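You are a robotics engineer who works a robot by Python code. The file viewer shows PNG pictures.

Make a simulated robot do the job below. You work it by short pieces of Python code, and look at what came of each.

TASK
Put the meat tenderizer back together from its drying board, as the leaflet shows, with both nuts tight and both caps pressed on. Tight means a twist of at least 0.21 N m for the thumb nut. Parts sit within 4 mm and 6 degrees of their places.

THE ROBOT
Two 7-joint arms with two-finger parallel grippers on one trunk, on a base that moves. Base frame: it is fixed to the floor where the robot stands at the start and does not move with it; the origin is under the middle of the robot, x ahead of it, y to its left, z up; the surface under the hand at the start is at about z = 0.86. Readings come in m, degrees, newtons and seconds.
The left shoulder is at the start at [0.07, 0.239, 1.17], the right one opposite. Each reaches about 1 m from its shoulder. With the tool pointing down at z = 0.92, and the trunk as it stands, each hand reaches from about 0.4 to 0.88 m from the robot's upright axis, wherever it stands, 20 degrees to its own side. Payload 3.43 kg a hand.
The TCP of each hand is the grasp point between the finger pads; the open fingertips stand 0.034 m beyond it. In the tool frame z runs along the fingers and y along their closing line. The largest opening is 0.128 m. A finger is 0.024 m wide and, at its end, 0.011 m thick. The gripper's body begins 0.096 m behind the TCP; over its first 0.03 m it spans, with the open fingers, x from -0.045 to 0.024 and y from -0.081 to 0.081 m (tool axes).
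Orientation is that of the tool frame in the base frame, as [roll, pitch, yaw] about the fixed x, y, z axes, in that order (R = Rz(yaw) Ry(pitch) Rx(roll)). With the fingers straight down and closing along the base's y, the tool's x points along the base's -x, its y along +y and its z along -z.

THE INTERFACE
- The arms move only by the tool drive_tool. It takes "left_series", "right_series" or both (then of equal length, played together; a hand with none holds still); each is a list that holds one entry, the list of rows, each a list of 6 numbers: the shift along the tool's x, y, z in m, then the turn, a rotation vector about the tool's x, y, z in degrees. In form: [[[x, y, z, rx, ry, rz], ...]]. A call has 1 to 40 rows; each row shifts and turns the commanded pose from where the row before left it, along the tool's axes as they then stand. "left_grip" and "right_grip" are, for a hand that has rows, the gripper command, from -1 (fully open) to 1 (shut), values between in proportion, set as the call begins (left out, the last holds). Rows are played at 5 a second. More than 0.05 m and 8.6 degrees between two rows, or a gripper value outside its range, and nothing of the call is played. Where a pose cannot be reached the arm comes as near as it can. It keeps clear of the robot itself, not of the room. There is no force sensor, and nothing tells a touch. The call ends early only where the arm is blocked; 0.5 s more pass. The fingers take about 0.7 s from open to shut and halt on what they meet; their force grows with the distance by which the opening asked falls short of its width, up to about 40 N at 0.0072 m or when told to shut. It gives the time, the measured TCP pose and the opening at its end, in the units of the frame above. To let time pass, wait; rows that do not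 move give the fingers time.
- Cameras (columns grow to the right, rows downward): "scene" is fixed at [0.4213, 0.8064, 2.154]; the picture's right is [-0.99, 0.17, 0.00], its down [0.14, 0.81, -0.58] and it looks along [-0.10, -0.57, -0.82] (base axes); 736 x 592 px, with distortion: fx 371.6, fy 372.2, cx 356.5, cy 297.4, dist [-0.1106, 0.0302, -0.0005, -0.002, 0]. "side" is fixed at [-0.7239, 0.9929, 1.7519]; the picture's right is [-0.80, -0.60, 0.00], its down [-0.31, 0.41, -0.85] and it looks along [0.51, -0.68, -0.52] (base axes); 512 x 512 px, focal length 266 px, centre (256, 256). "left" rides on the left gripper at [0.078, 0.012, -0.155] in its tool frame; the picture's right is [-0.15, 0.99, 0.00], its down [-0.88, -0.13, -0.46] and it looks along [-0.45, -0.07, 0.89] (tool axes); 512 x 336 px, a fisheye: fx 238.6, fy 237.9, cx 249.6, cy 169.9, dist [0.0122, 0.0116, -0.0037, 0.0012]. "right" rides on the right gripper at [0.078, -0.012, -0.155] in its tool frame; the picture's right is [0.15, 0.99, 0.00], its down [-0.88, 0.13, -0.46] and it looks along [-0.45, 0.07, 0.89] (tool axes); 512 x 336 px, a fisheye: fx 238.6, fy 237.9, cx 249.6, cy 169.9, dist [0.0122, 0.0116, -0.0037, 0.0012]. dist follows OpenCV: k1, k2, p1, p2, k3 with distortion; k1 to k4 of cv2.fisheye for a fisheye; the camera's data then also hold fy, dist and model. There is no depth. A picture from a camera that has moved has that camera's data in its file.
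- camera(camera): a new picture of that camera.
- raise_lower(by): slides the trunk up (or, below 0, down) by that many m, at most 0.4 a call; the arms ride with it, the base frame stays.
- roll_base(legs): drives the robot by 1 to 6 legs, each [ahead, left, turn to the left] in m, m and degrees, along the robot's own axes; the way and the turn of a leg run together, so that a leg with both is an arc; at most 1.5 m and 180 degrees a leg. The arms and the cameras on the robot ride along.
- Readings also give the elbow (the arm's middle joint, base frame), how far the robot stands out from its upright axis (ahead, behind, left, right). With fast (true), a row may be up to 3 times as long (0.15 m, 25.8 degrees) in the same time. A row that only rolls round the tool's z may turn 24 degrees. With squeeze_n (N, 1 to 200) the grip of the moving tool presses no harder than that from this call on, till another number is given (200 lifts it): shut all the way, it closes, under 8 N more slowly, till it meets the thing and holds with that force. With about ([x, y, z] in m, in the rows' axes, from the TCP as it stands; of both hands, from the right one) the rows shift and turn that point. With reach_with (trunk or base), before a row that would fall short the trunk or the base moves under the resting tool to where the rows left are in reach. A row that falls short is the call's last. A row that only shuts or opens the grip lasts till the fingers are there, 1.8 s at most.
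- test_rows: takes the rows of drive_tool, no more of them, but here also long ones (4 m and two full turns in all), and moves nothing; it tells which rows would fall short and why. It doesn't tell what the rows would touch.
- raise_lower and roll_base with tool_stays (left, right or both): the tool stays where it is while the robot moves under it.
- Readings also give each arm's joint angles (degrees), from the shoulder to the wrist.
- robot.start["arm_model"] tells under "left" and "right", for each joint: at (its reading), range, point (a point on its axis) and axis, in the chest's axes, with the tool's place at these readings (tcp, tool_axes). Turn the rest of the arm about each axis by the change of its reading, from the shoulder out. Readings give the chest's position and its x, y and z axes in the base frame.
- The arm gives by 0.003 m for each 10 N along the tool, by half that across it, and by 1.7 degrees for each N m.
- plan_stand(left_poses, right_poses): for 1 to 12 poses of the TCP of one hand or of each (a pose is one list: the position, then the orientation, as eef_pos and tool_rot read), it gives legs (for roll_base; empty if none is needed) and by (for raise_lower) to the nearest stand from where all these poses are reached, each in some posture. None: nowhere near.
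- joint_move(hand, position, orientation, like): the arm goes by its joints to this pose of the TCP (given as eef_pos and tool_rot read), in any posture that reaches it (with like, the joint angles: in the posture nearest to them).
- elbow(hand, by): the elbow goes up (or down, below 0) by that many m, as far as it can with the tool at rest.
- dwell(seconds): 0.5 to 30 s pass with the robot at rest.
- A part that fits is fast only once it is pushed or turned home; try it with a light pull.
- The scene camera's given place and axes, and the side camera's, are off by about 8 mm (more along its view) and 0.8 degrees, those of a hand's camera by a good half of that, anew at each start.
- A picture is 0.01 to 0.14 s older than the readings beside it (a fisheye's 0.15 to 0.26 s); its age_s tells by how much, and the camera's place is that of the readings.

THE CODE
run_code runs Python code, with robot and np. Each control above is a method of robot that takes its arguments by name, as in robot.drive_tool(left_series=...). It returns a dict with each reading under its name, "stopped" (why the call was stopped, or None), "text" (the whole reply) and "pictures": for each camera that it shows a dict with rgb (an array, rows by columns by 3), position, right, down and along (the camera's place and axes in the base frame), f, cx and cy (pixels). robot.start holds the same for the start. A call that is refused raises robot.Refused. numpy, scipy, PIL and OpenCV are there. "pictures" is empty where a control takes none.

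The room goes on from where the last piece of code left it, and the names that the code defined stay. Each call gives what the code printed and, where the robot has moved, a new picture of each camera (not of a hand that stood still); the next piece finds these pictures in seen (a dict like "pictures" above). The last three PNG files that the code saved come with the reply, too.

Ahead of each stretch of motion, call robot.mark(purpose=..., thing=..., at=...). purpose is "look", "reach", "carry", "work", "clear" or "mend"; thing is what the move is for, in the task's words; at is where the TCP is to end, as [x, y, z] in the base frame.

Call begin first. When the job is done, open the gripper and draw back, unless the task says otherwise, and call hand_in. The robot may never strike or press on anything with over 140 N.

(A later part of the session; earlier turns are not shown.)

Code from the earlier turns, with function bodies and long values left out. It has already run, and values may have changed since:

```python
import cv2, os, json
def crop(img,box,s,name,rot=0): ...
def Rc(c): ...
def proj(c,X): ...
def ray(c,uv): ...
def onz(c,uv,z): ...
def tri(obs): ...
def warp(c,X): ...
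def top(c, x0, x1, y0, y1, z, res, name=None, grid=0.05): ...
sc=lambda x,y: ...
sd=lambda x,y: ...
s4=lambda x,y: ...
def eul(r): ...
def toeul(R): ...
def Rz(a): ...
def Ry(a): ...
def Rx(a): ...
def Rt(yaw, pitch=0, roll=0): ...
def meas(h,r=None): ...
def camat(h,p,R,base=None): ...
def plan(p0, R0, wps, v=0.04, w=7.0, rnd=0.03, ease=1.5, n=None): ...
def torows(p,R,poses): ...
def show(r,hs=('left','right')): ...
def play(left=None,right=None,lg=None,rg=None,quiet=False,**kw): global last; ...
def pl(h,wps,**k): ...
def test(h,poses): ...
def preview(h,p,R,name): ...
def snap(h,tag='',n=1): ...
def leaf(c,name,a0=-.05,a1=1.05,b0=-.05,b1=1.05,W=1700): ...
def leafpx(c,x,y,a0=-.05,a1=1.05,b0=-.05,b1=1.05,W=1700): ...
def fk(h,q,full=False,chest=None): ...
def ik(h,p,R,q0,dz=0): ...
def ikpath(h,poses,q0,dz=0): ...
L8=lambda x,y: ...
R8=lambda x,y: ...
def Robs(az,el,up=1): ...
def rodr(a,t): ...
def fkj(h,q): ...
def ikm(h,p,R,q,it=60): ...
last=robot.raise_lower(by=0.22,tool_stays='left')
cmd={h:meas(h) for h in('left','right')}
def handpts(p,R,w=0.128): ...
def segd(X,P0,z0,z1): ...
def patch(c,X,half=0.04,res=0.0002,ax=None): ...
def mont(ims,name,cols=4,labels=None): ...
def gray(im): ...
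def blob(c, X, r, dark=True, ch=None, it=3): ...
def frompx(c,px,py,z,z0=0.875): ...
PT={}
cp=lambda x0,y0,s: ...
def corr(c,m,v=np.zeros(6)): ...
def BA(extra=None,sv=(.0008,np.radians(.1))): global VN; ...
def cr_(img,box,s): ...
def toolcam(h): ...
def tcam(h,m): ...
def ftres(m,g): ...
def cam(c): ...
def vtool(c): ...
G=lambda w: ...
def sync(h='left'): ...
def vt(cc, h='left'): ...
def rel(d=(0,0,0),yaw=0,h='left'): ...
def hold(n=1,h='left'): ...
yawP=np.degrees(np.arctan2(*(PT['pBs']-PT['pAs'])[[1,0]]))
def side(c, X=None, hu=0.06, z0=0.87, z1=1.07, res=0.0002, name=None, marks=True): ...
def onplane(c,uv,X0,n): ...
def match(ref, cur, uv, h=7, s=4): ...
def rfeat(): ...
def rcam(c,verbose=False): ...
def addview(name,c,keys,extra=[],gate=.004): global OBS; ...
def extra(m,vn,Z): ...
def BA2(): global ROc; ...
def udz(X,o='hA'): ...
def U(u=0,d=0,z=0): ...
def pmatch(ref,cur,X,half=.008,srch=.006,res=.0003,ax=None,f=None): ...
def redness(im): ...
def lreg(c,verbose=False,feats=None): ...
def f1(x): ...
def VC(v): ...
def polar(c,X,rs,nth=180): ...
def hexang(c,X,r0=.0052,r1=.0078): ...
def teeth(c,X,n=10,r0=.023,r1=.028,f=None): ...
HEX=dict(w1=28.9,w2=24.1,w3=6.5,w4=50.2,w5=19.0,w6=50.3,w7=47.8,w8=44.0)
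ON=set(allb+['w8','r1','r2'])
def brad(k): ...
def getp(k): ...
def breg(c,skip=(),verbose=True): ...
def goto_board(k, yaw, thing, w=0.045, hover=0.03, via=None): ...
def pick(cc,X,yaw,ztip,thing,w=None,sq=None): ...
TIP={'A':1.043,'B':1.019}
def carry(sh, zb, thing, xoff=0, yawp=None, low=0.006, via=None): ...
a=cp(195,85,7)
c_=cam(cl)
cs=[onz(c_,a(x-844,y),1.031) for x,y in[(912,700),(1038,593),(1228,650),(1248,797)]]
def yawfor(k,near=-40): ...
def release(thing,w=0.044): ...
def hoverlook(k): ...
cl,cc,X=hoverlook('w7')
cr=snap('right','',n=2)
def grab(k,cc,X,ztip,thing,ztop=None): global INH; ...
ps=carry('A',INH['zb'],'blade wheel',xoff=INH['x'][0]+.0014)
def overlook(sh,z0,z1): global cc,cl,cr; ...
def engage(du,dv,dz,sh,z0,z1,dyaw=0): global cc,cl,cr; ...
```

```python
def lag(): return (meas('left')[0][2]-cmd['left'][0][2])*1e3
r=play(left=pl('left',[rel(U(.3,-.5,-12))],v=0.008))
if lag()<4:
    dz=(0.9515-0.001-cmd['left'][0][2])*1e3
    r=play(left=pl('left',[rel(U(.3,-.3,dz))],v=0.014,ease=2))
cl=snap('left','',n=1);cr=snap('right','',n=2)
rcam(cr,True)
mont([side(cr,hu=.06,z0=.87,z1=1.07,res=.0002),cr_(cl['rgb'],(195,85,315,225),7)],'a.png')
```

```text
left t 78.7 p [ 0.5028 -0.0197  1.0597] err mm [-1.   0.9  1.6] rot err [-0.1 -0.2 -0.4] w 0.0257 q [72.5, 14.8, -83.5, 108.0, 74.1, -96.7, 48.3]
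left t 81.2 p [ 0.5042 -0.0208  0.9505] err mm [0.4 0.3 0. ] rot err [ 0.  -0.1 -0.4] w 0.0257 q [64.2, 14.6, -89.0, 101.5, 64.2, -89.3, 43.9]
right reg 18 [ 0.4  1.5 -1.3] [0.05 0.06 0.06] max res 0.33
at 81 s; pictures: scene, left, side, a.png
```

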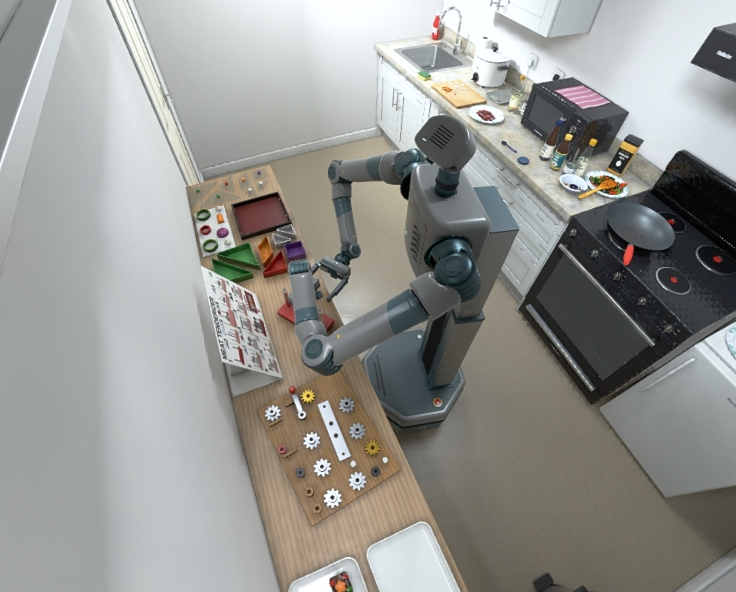

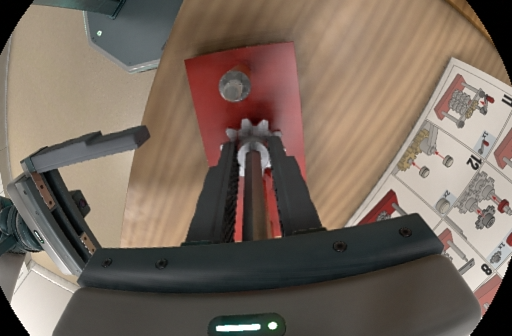

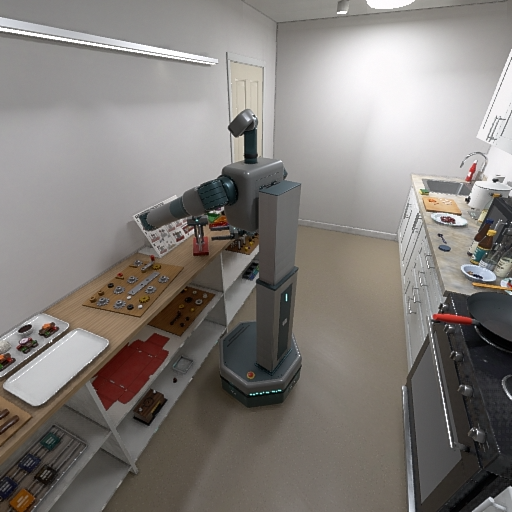

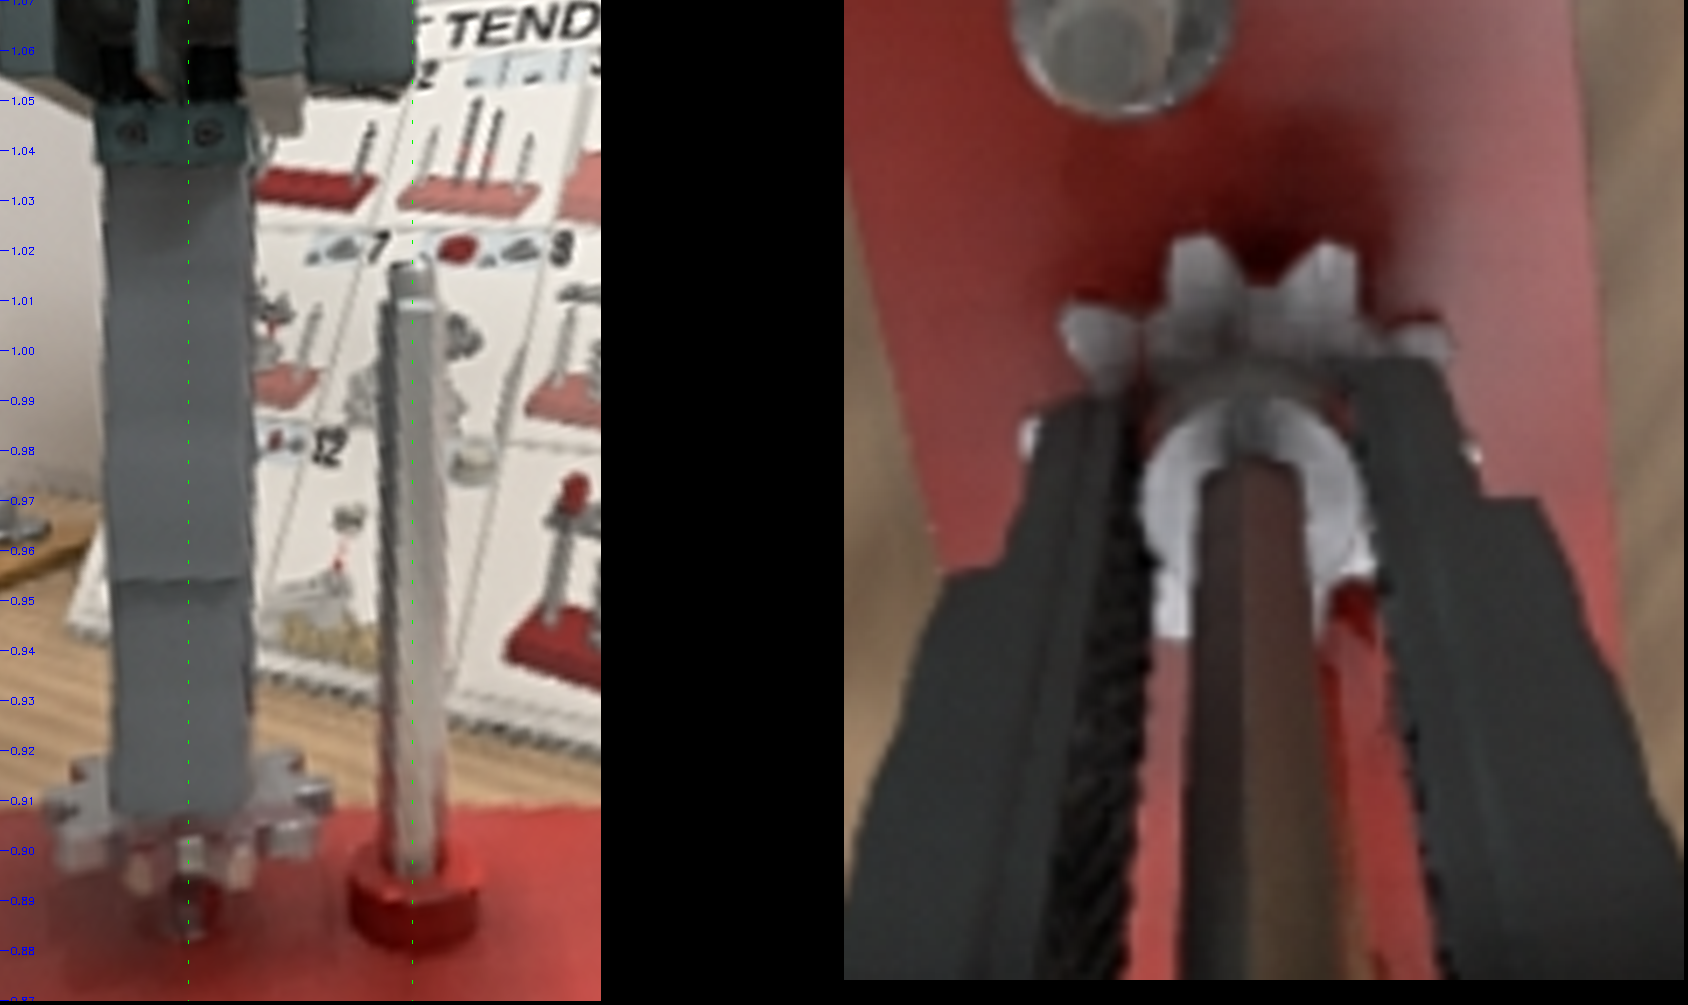

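```python
def nextpart(k,thing,prev,hover=.02,w=.044,yaw=None,via=None):
    global cl,cc,X,cr
    release(prev,w)
    ps=goto_board(k,yawfor(k) if yaw is None else yaw,thing,hover=hover,via=via)
    t=robot.test_rows(left_series=[torows(*cmd['left'],ps)])['text']
    assert t.startswith('every'),t
    play(left=ps)
    cl,cc,X=hoverlook(k);cr=snap('right','',n=2)
    mont([side(cr,hu=.07,z0=.87,z1=1.05,res=.0002),patch(cc,X,.045,.0001)],'a.png')
nextpart('w6','blade wheel','blade wheel')
```

```text
left t 87.0 p [0.4041 0.3557 0.9466] err mm [ 4.   1.7 -0.4] rot err [-0.2  0.2 -0.3] w 0.0441 q [57.0, 68.6, -88.4, 127.3, 62.2, -74.5, -7.7]
board reg 6 [-1.8 -0.2  1.1] [-0.02 -0.03  0.09] res {'b2': 0.1, 'b3': 0.1, 'r1': 0.1, 'w3': 0.0, 'w5': 0.1, 'w6': 0.1}
seen-cmd [ 3.1  0.6 -2.1] part moved [-0.1 -0.   0. ] hex [48.3, 11.6] teeth [19.8, 0.1] 50.3
right reg 19 [-0.   0.6 -1. ] [ 0.   -0.04  0.02] max res 0.62
at 87 s; pictures: scene, right, left, side, a.png
```

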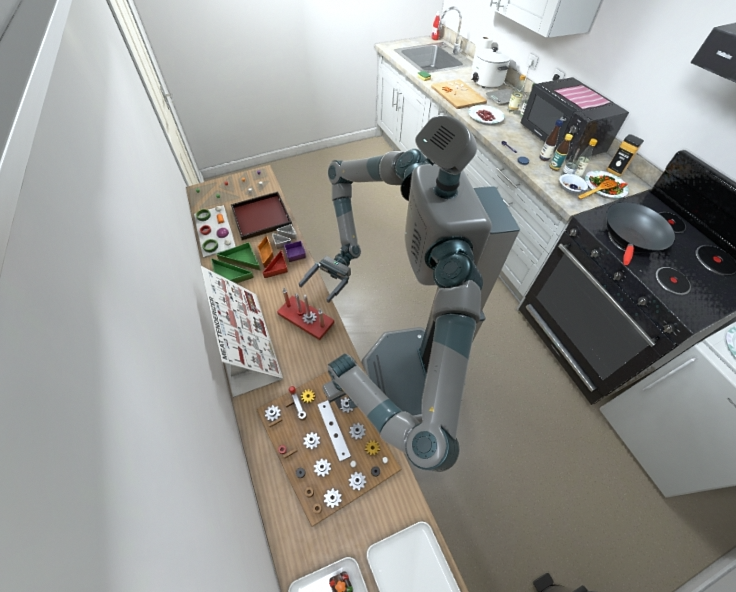

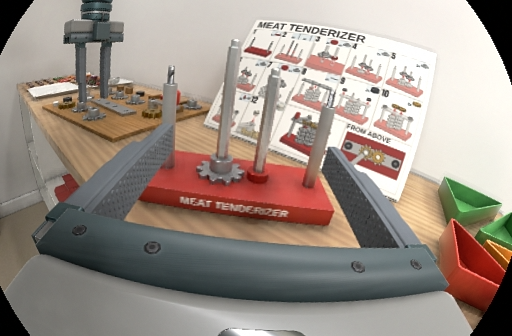

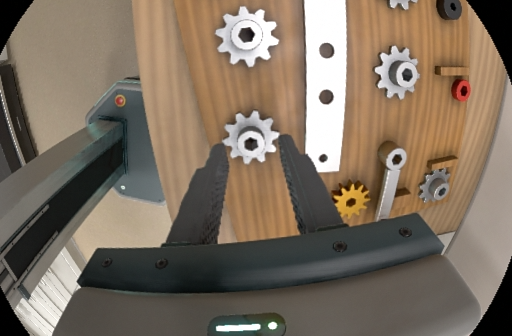

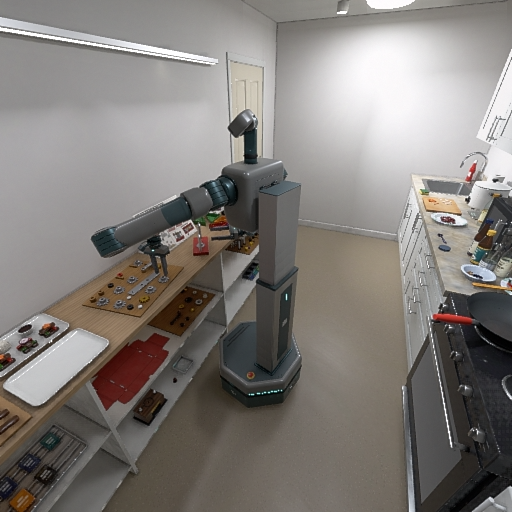

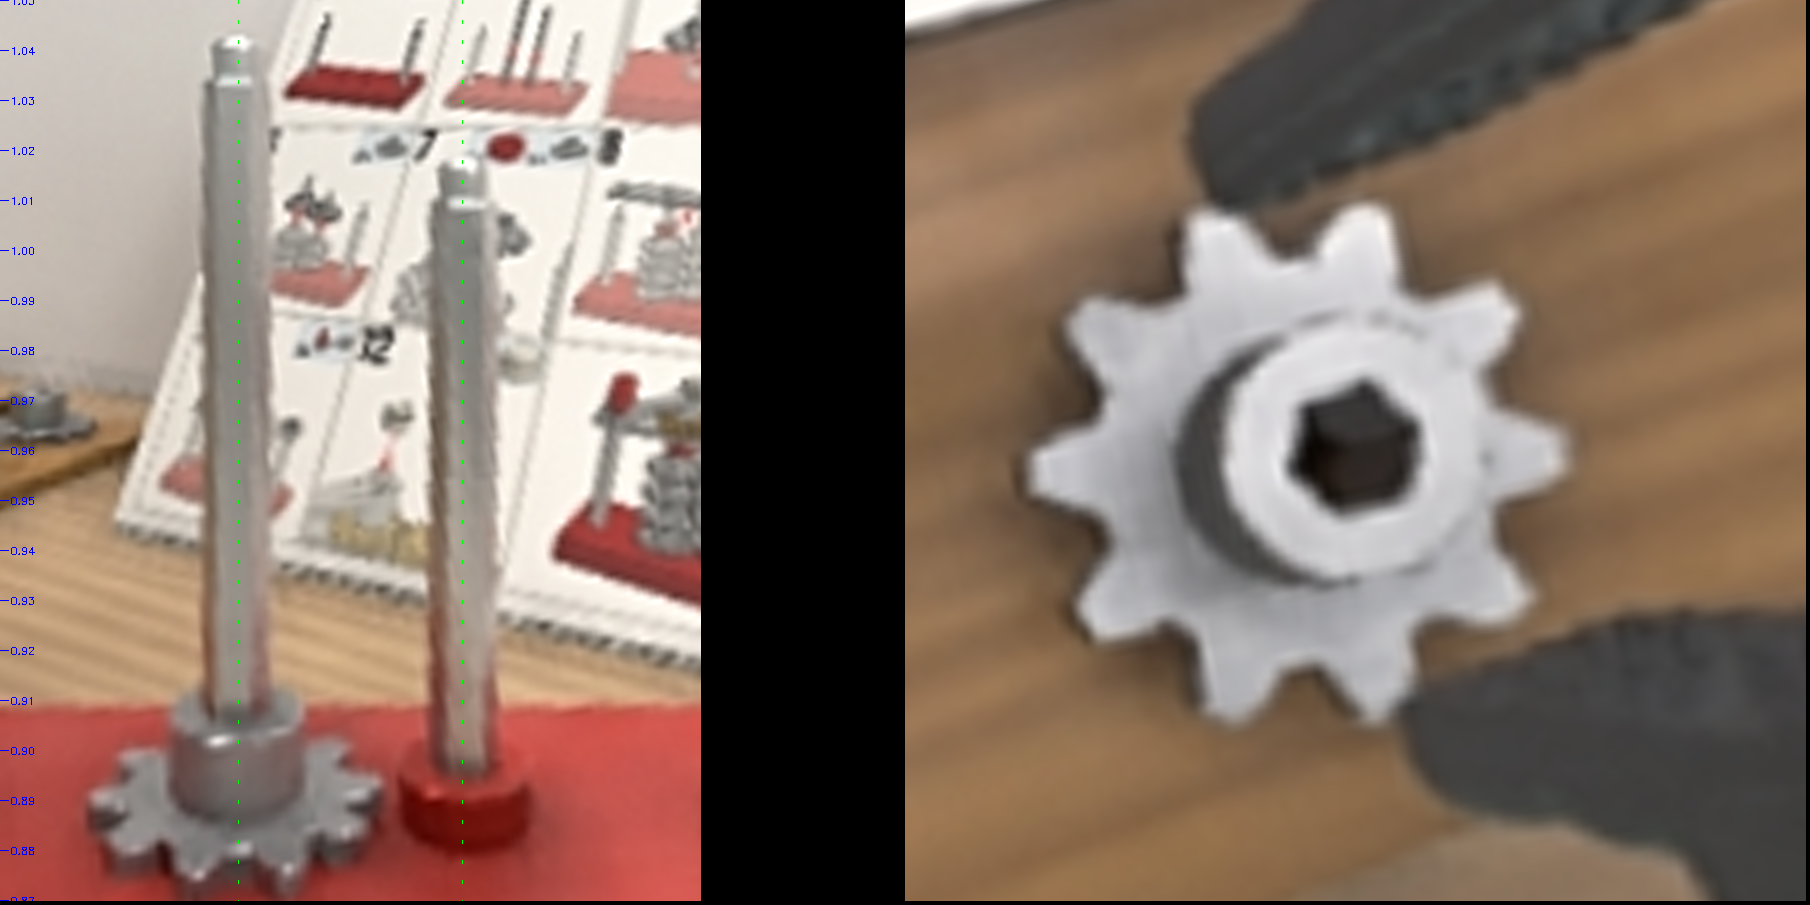

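```python
OFFA=np.array([-.0003,-.0023,.0004])
def fetch(k,sh,thing='blade wheel',ztip=.8795):
    c=grab(k,cc,X,ztip,thing)
    assert abs(INH['x'][0])<.005 and last['left_gripper_width']>.02
    ps=carry(sh,INH['zb'],thing,xoff=INH['x'][0]-(.0005 if sh=='A' else 0))
    t=robot.test_rows(left_series=[torows(*cmd['left'],ps)])['text']; assert t.startswith('every'),t
    play(left=ps); overlook(sh,TIP[sh]-.035,TIP[sh]+.045)
fetch('w6','B')
```

```text
move [ -1.7  -0.3 -31.4] turn 0.2
left t 89.3 p [0.4015 0.3532 0.914 ] err mm [ 3.1 -0.5 -1.6] rot err [-0.2 -0.2 -0.5] w 0.0254 q [54.6, 67.2, -90.6, 124.6, 58.6, -71.1, -7.2]
in hand [ 0.9  0.3 21.2] hex off 0.4 tcp z 0.9142
left t 94.1 p [ 0.5362 -0.0504  1.0683] err mm [-0.7  0.   0.5] rot err [-0.1 -0.4 -0.6] w 0.0254 q [74.5, 10.6, -83.2, 99.6, 75.1, -96.0, 44.1]
left reg 2 [-1.9  1.3  1.8] [-0.05 -0.04 -0.01] res 0.08 [1.0, 0.99]
tcp [   0.4   -0.6 1068.6] part [  -0.5   -0.2 1047.4] seen-cmd [-1.1 -2.4  0.8] yaw -43.1
right reg 18 [ 0.5  1.3 -1.7] [0.01 0.04 0.06] max res 0.75
at 94 s; pictures: scene, right, left, side, a.png
```

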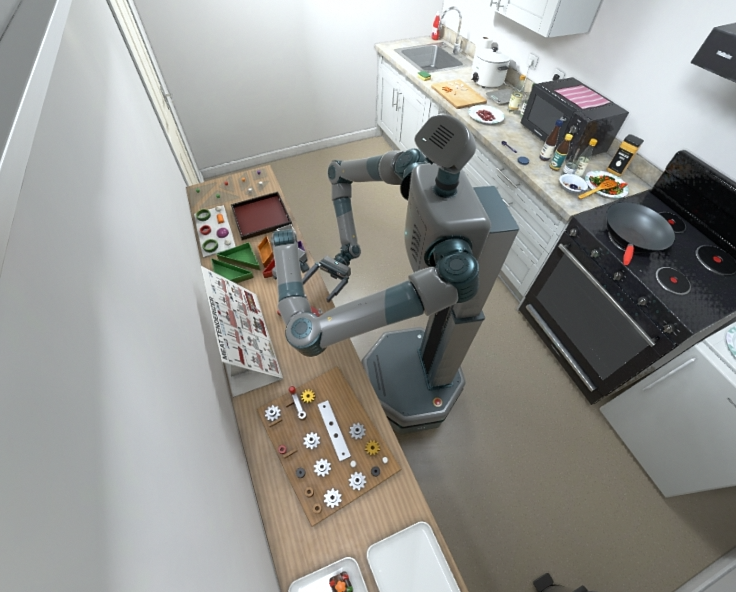

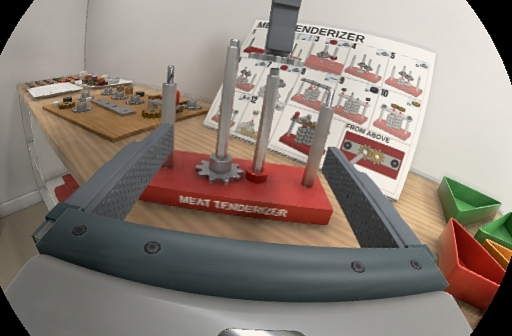

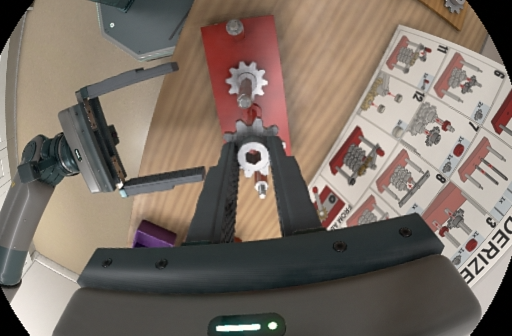

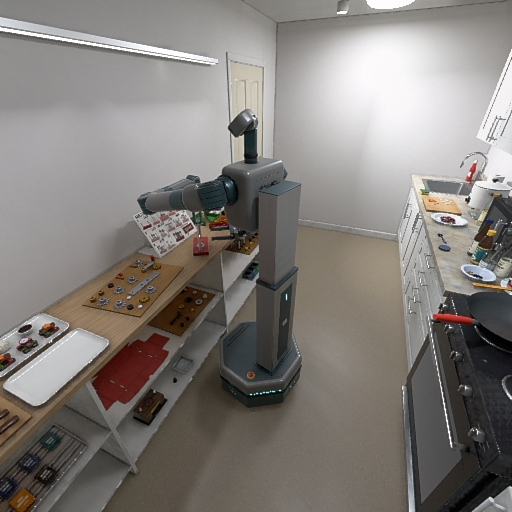

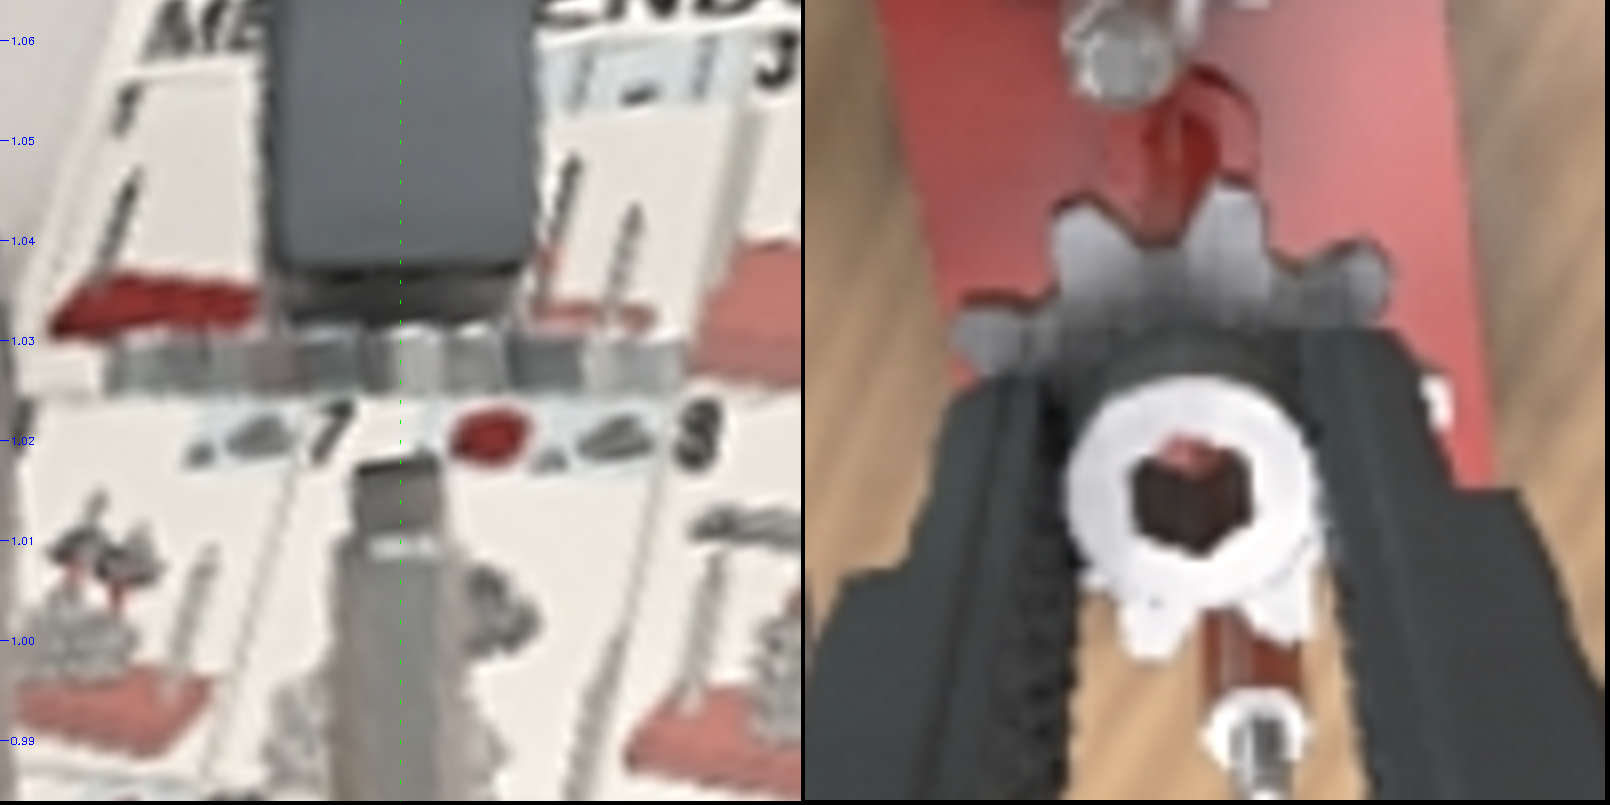

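```python
def slide(sh,du,dv,zb_now,zb_end,dyaw=0):
    global cl,cr
    z0=cmd['left'][0][2]; d1=(zb_now-(TIP[sh]-.009-.011))*1e3
    play(left=pl('left',[rel(U(du,dv,-2.5),dyaw),rel(U(du,dv,-d1),dyaw)],v=0.006,rnd=.002))
    ok=lag()<4
    if ok:
        zt=max(z0-(zb_now-zb_end),TIP[sh]-.096+.003)
        play(left=pl('left',[rel((0,0,zt-cmd['left'][0][2]))],v=0.015,ease=2))
    else: print('NOT SLIDING')
    cl=snap('left','',n=1);cr=snap('right','',n=2)
    mont([side(cr,hu=.07,z0=.87,z1=1.07,res=.0002),cr_(cl['rgb'],(195,85,315,225),7)],'a.png')
    return ok and lag()<4
slide('B',0.2,0.1,1.0245,.8985)
```

```text
left t 95.6 p [ 0.5358 -0.0506  1.0437] err mm [-1.4 -0.1  1.4] rot err [-0.1 -0.4 -0.6] w 0.0254 q [72.6, 10.5, -84.5, 98.5, 72.9, -94.4, 43.2]
left t 97.9 p [ 0.5372 -0.0497  0.9422] err mm [0.  0.8 0.4] rot err [-0.1 -0.3 -0.6] w 0.0254 q [65.3, 9.8, -89.7, 91.6, 65.3, -86.7, 39.1]
at 98 s; pictures: scene, left, side, a.png
```

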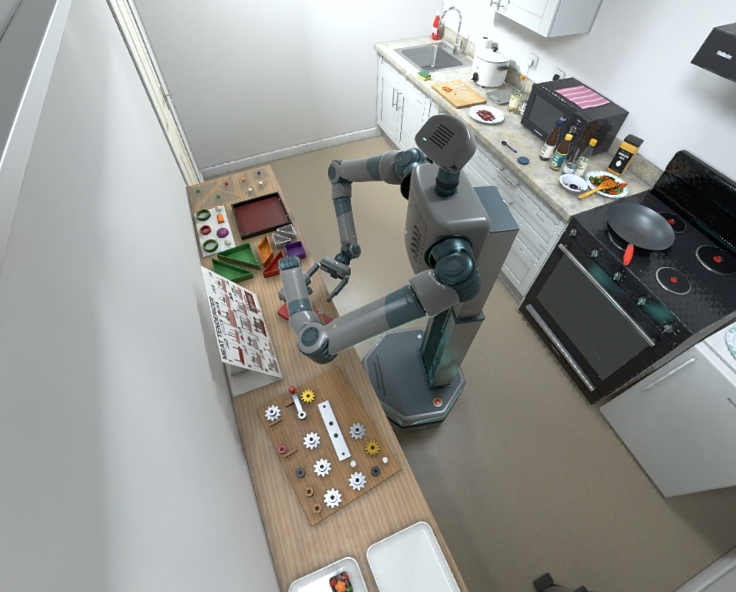

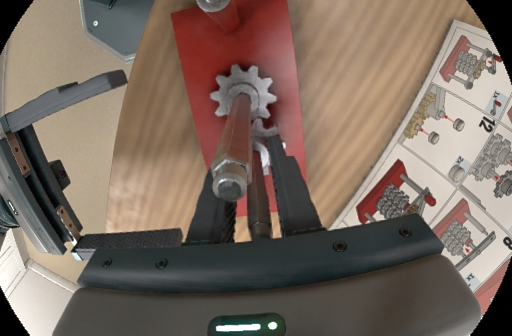

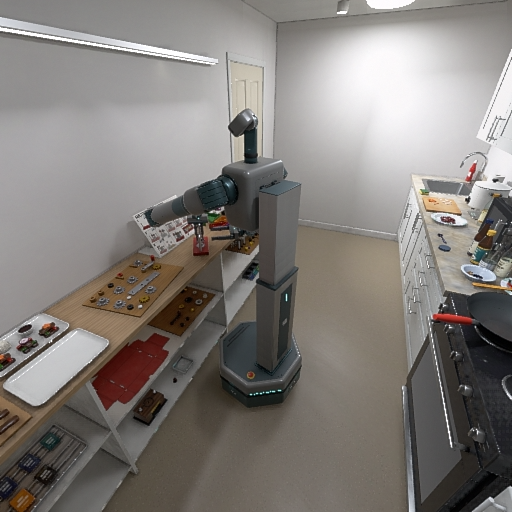

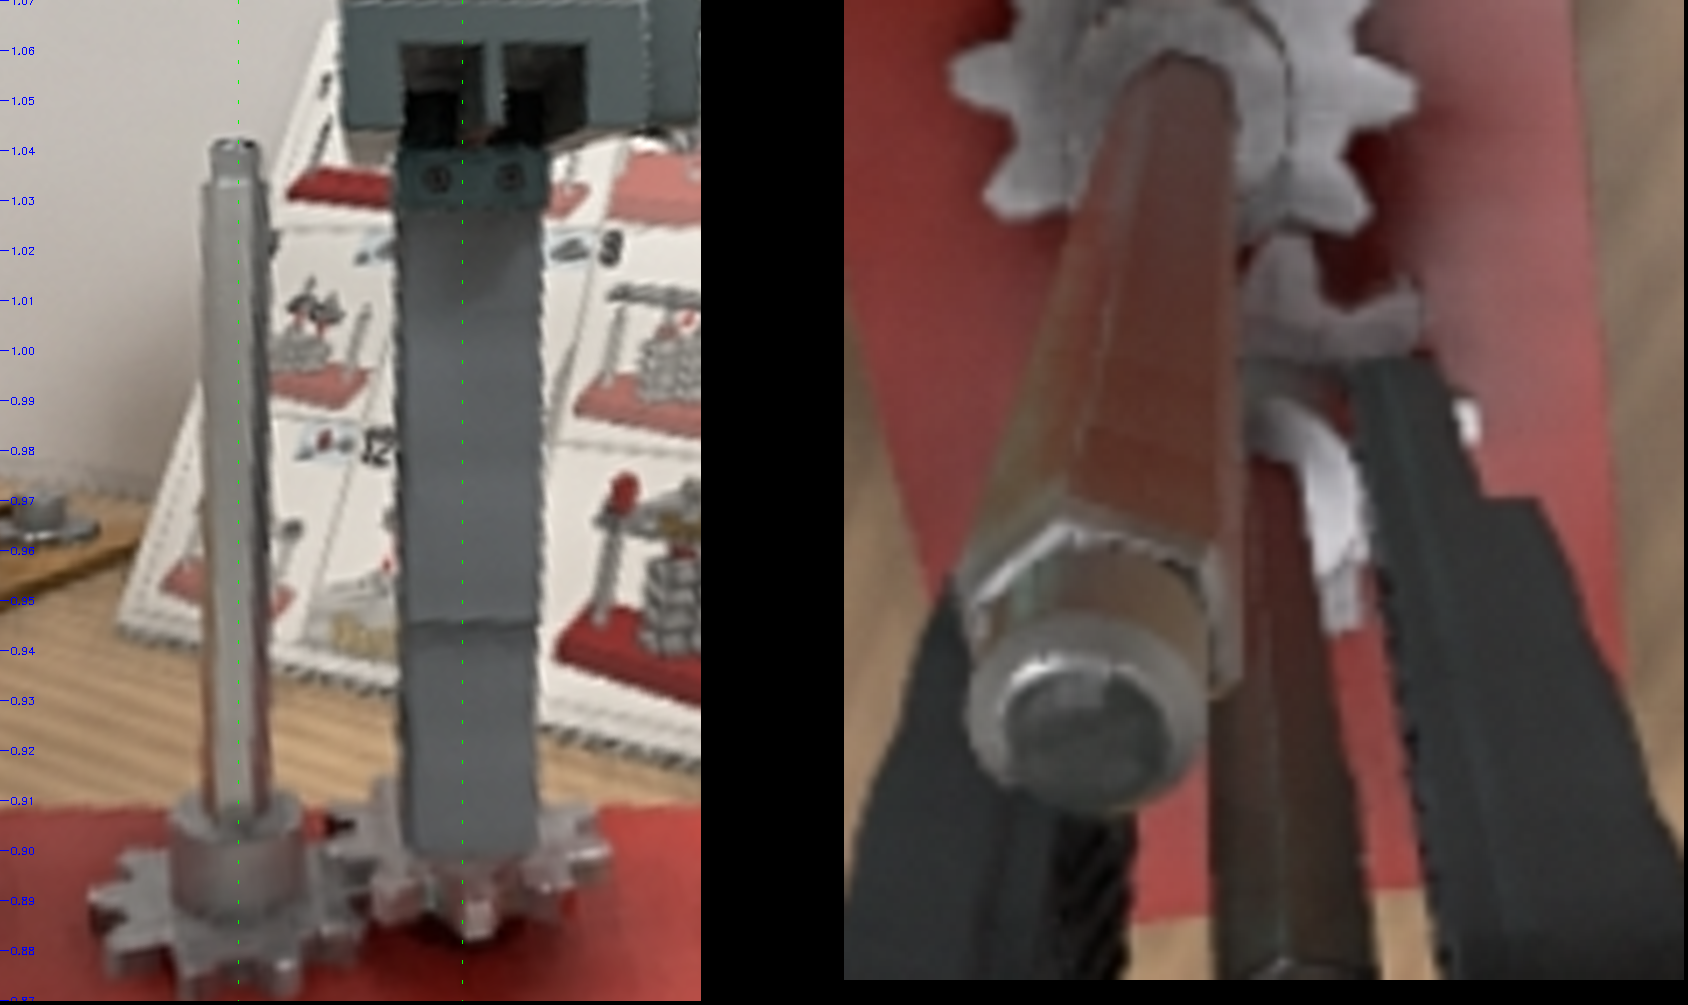

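```python
def cycle(k,sh,prev='blade wheel',**kw):
    nextpart(k,'blade wheel',prev,**kw); os.replace('a.png','b.png')
    assert np.linalg.norm(X-PT[k])<.002 and abs((hexang(cc,X)[0]-HEX[k]+30)%60-30)<5
    fetch(k,sh)
cycle('w5','A')
```

```text
left t 104.1 p [0.3815 0.4537 0.9445] err mm [ 4.8  2.6 -2.4] rot err [ 0.  -0.  -0.7] w 0.0444 q [52.6, 80.7, -86.1, 123.5, 65.1, -66.3, 6.2]
board reg 8 [-0.4 -2.7 -0.6] [-0.07  0.03 -0.05] res {'b1': 0.0, 'g1': 0.1, 'k1': 0.1, 'n1': 0.3, 'w1': 0.0, 'w2': 0.1, 'w4': 0.1, 'w5': 0.1}
seen-cmd [ 4.4  2.6 -2.8] part moved [-0.1  0.   0. ] hex [20.6, 9.7] teeth [0.8, 0.1] 19.0
move [ -3.   -2.3 -30.7] turn 0.6
left t 106.0 p [0.3778 0.4491 0.9142] err mm [ 4.1  0.3 -2.1] rot err [-0.2 -0.1 -0.5] w 0.0254 q [49.7, 78.8, -87.3, 121.3, 62.1, -63.3, 8.2]
in hand [ 1.1  0.5 20.5] hex off -1.0 tcp z 0.9135
left t 111.0 p [ 0.5013 -0.0196  1.0923] err mm [-2.3  0.2  1.2] rot err [-0.1 -0.1 -0.4] w 0.0254 q [75.3, 14.8, -82.3, 109.3, 77.4, -98.1, 49.7]
left reg 3 [-0.5  0.8 -0.2] [-0.05 -0.03 -0.03] res 0.13 [1.0, 0.99, 0.96]
tcp [  -0.7   -1.  1091.9] part [  -1.7   -0.4 1071.3] seen-cmd [-1.9 -2.2  0.8] yaw -42.9
at 111 s; pictures: scene, left, side, b.png, a.png
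```

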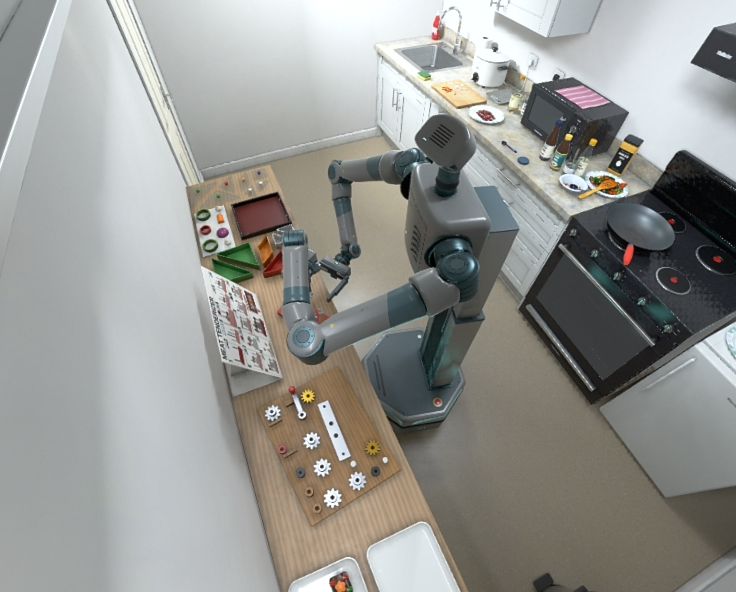

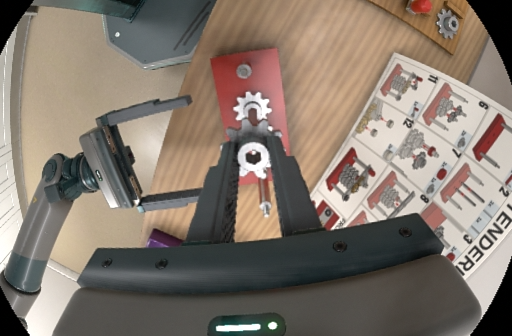

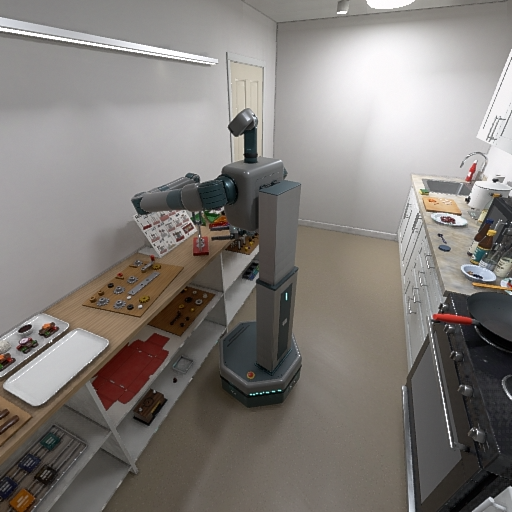

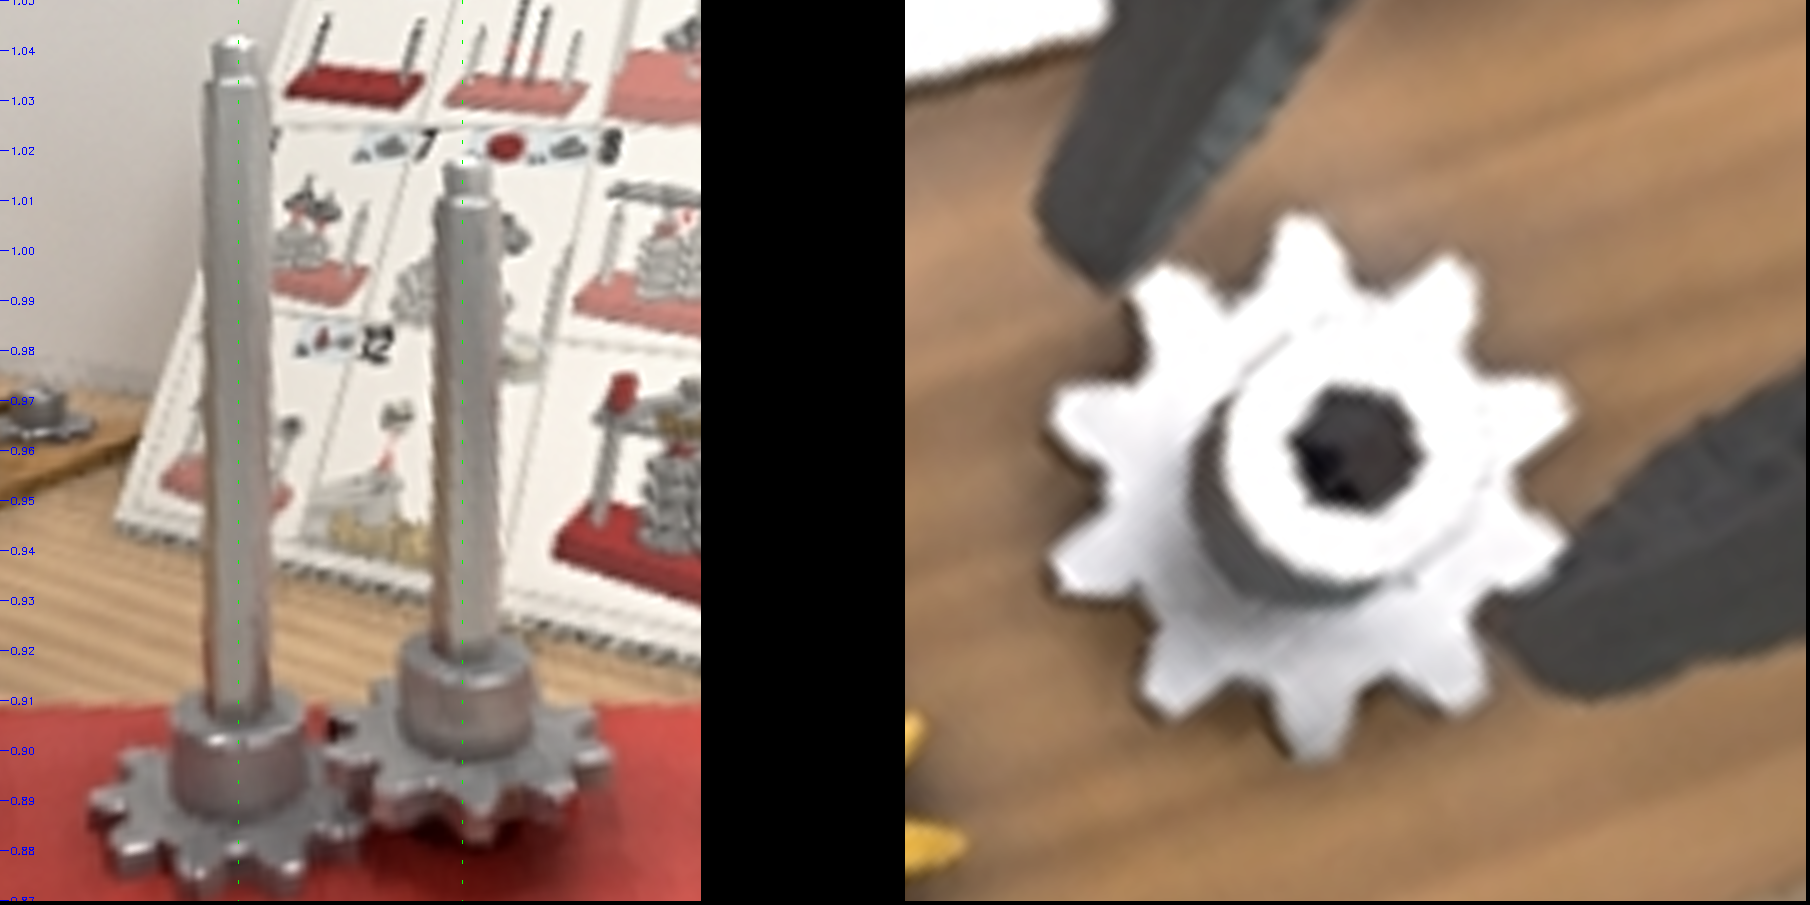

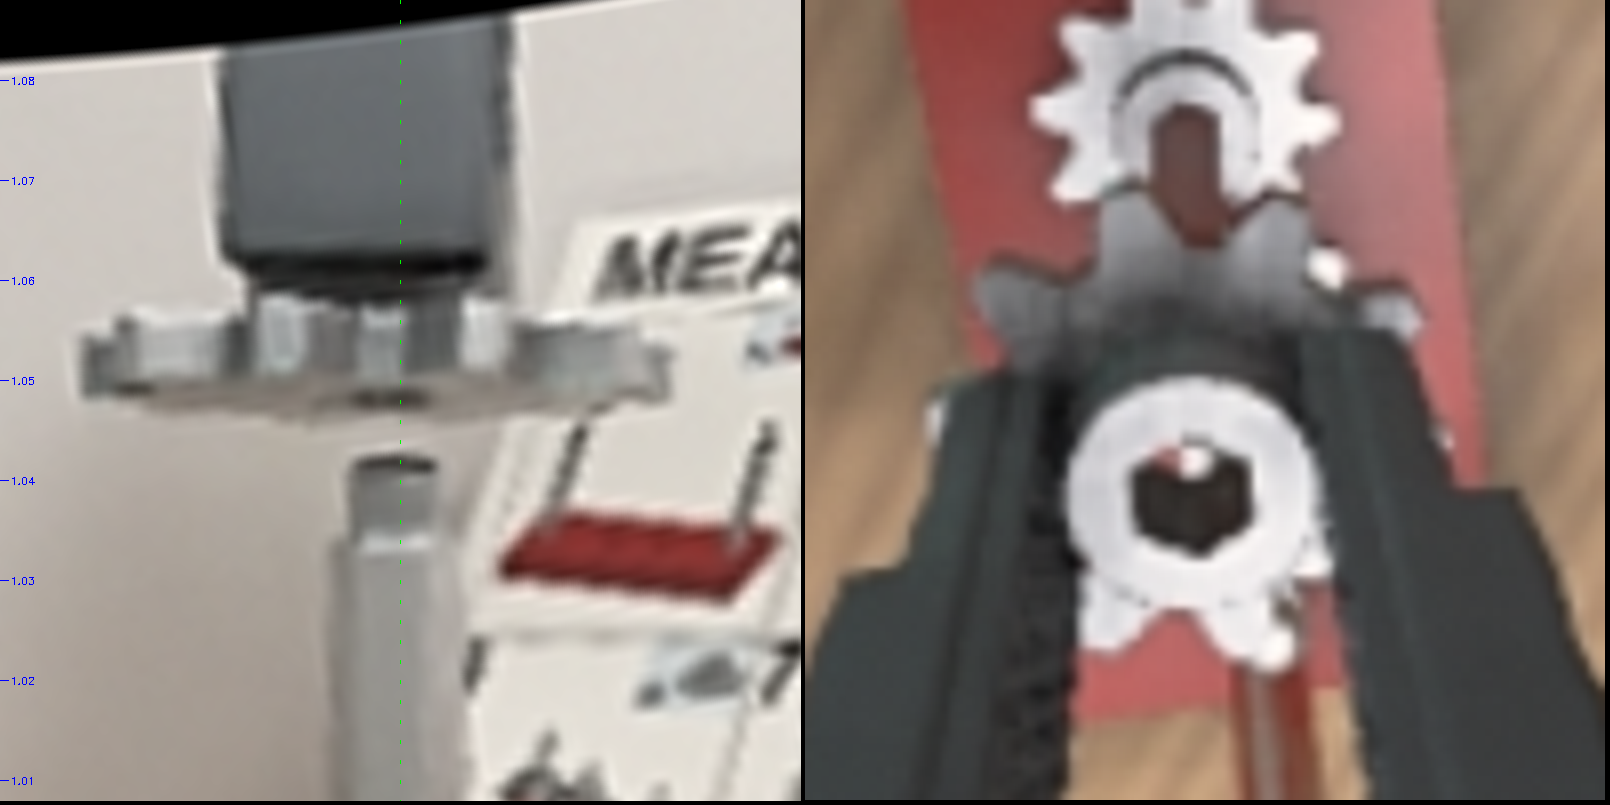

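```python
OFFB=np.array([.003,.001,-.001]); OFFA=np.array([-.001,-.0023,.0006])
if slide('A',1.5,0.3,1.0485,.9095):
    os.replace('a.png','c.png'); cycle('w3','B')
```

```text
left t 112.6 p [ 0.5049 -0.0191  1.0645] err mm [ 0.   1.5 -1.1] rot err [-0.1 -0.1 -0.4] w 0.0254 q [73.3, 15.0, -83.8, 108.0, 74.9, -96.4, 48.3]
left t 114.9 p [ 0.505  -0.019   0.9539] err mm [0.1 1.6 1.8] rot err [-0.1 -0.2 -0.3] w 0.0254 q [64.7, 14.6, -89.5, 101.5, 64.5, -88.9, 44.1]
left t 120.7 p [0.5372 0.4596 0.9481] err mm [4.9 0.2 0.1] rot err [-0.1  0.  -0.3] w 0.0445 q [61.8, 65.5, -84.0, 98.8, 75.2, -72.3, -18.8]
board reg 8 [-1.2 -0.7 -0.5] [ 0.01 -0.09 -0.02] res {'b1': 0.2, 'b2': 0.1, 'b3': 0.2, 'g1': 0.1, 'n1': 0.8, 'r1': 0.1, 'w2': 0.1, 'w3': 0.1}
seen-cmd [ 4.   0.2 -1. ] part moved [-0.1  0.1  0. ] hex [6.1, 11.5] teeth [12.8, 0.1] 6.5
move [ -1.2   0.9 -33.4] turn 0.1
left t 122.8 p [0.536  0.4601 0.9135] err mm [ 4.9 -0.2 -1. ] rot err [-0.2  0.1 -0.4] w 0.0255 q [58.9, 64.0, -84.6, 95.9, 73.7, -69.0, -19.4]
in hand [ 1.   0.3 19.5] hex off -0.5 tcp z 0.9125
left t 127.9 p [ 0.536  -0.0486  1.0649] err mm [-1.7  1.9 -1. ] rot err [-0.1 -0.  -0.3] w 0.0255 q [73.9, 10.7, -83.2, 99.1, 74.7, -95.7, 43.7]
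left reg 2 [-2.9  1.9  2.3] [-0.06 -0.06 -0.03] res 0.09 [1.0, 0.99]
tcp [   1.6   -0.1 1064.9] part [   0.6    0.2 1045.4] seen-cmd [-0.7 -2.8 -1. ] yaw -42.8
at 128 s; pictures: scene, left, side, c.png, b.png, a.png
```

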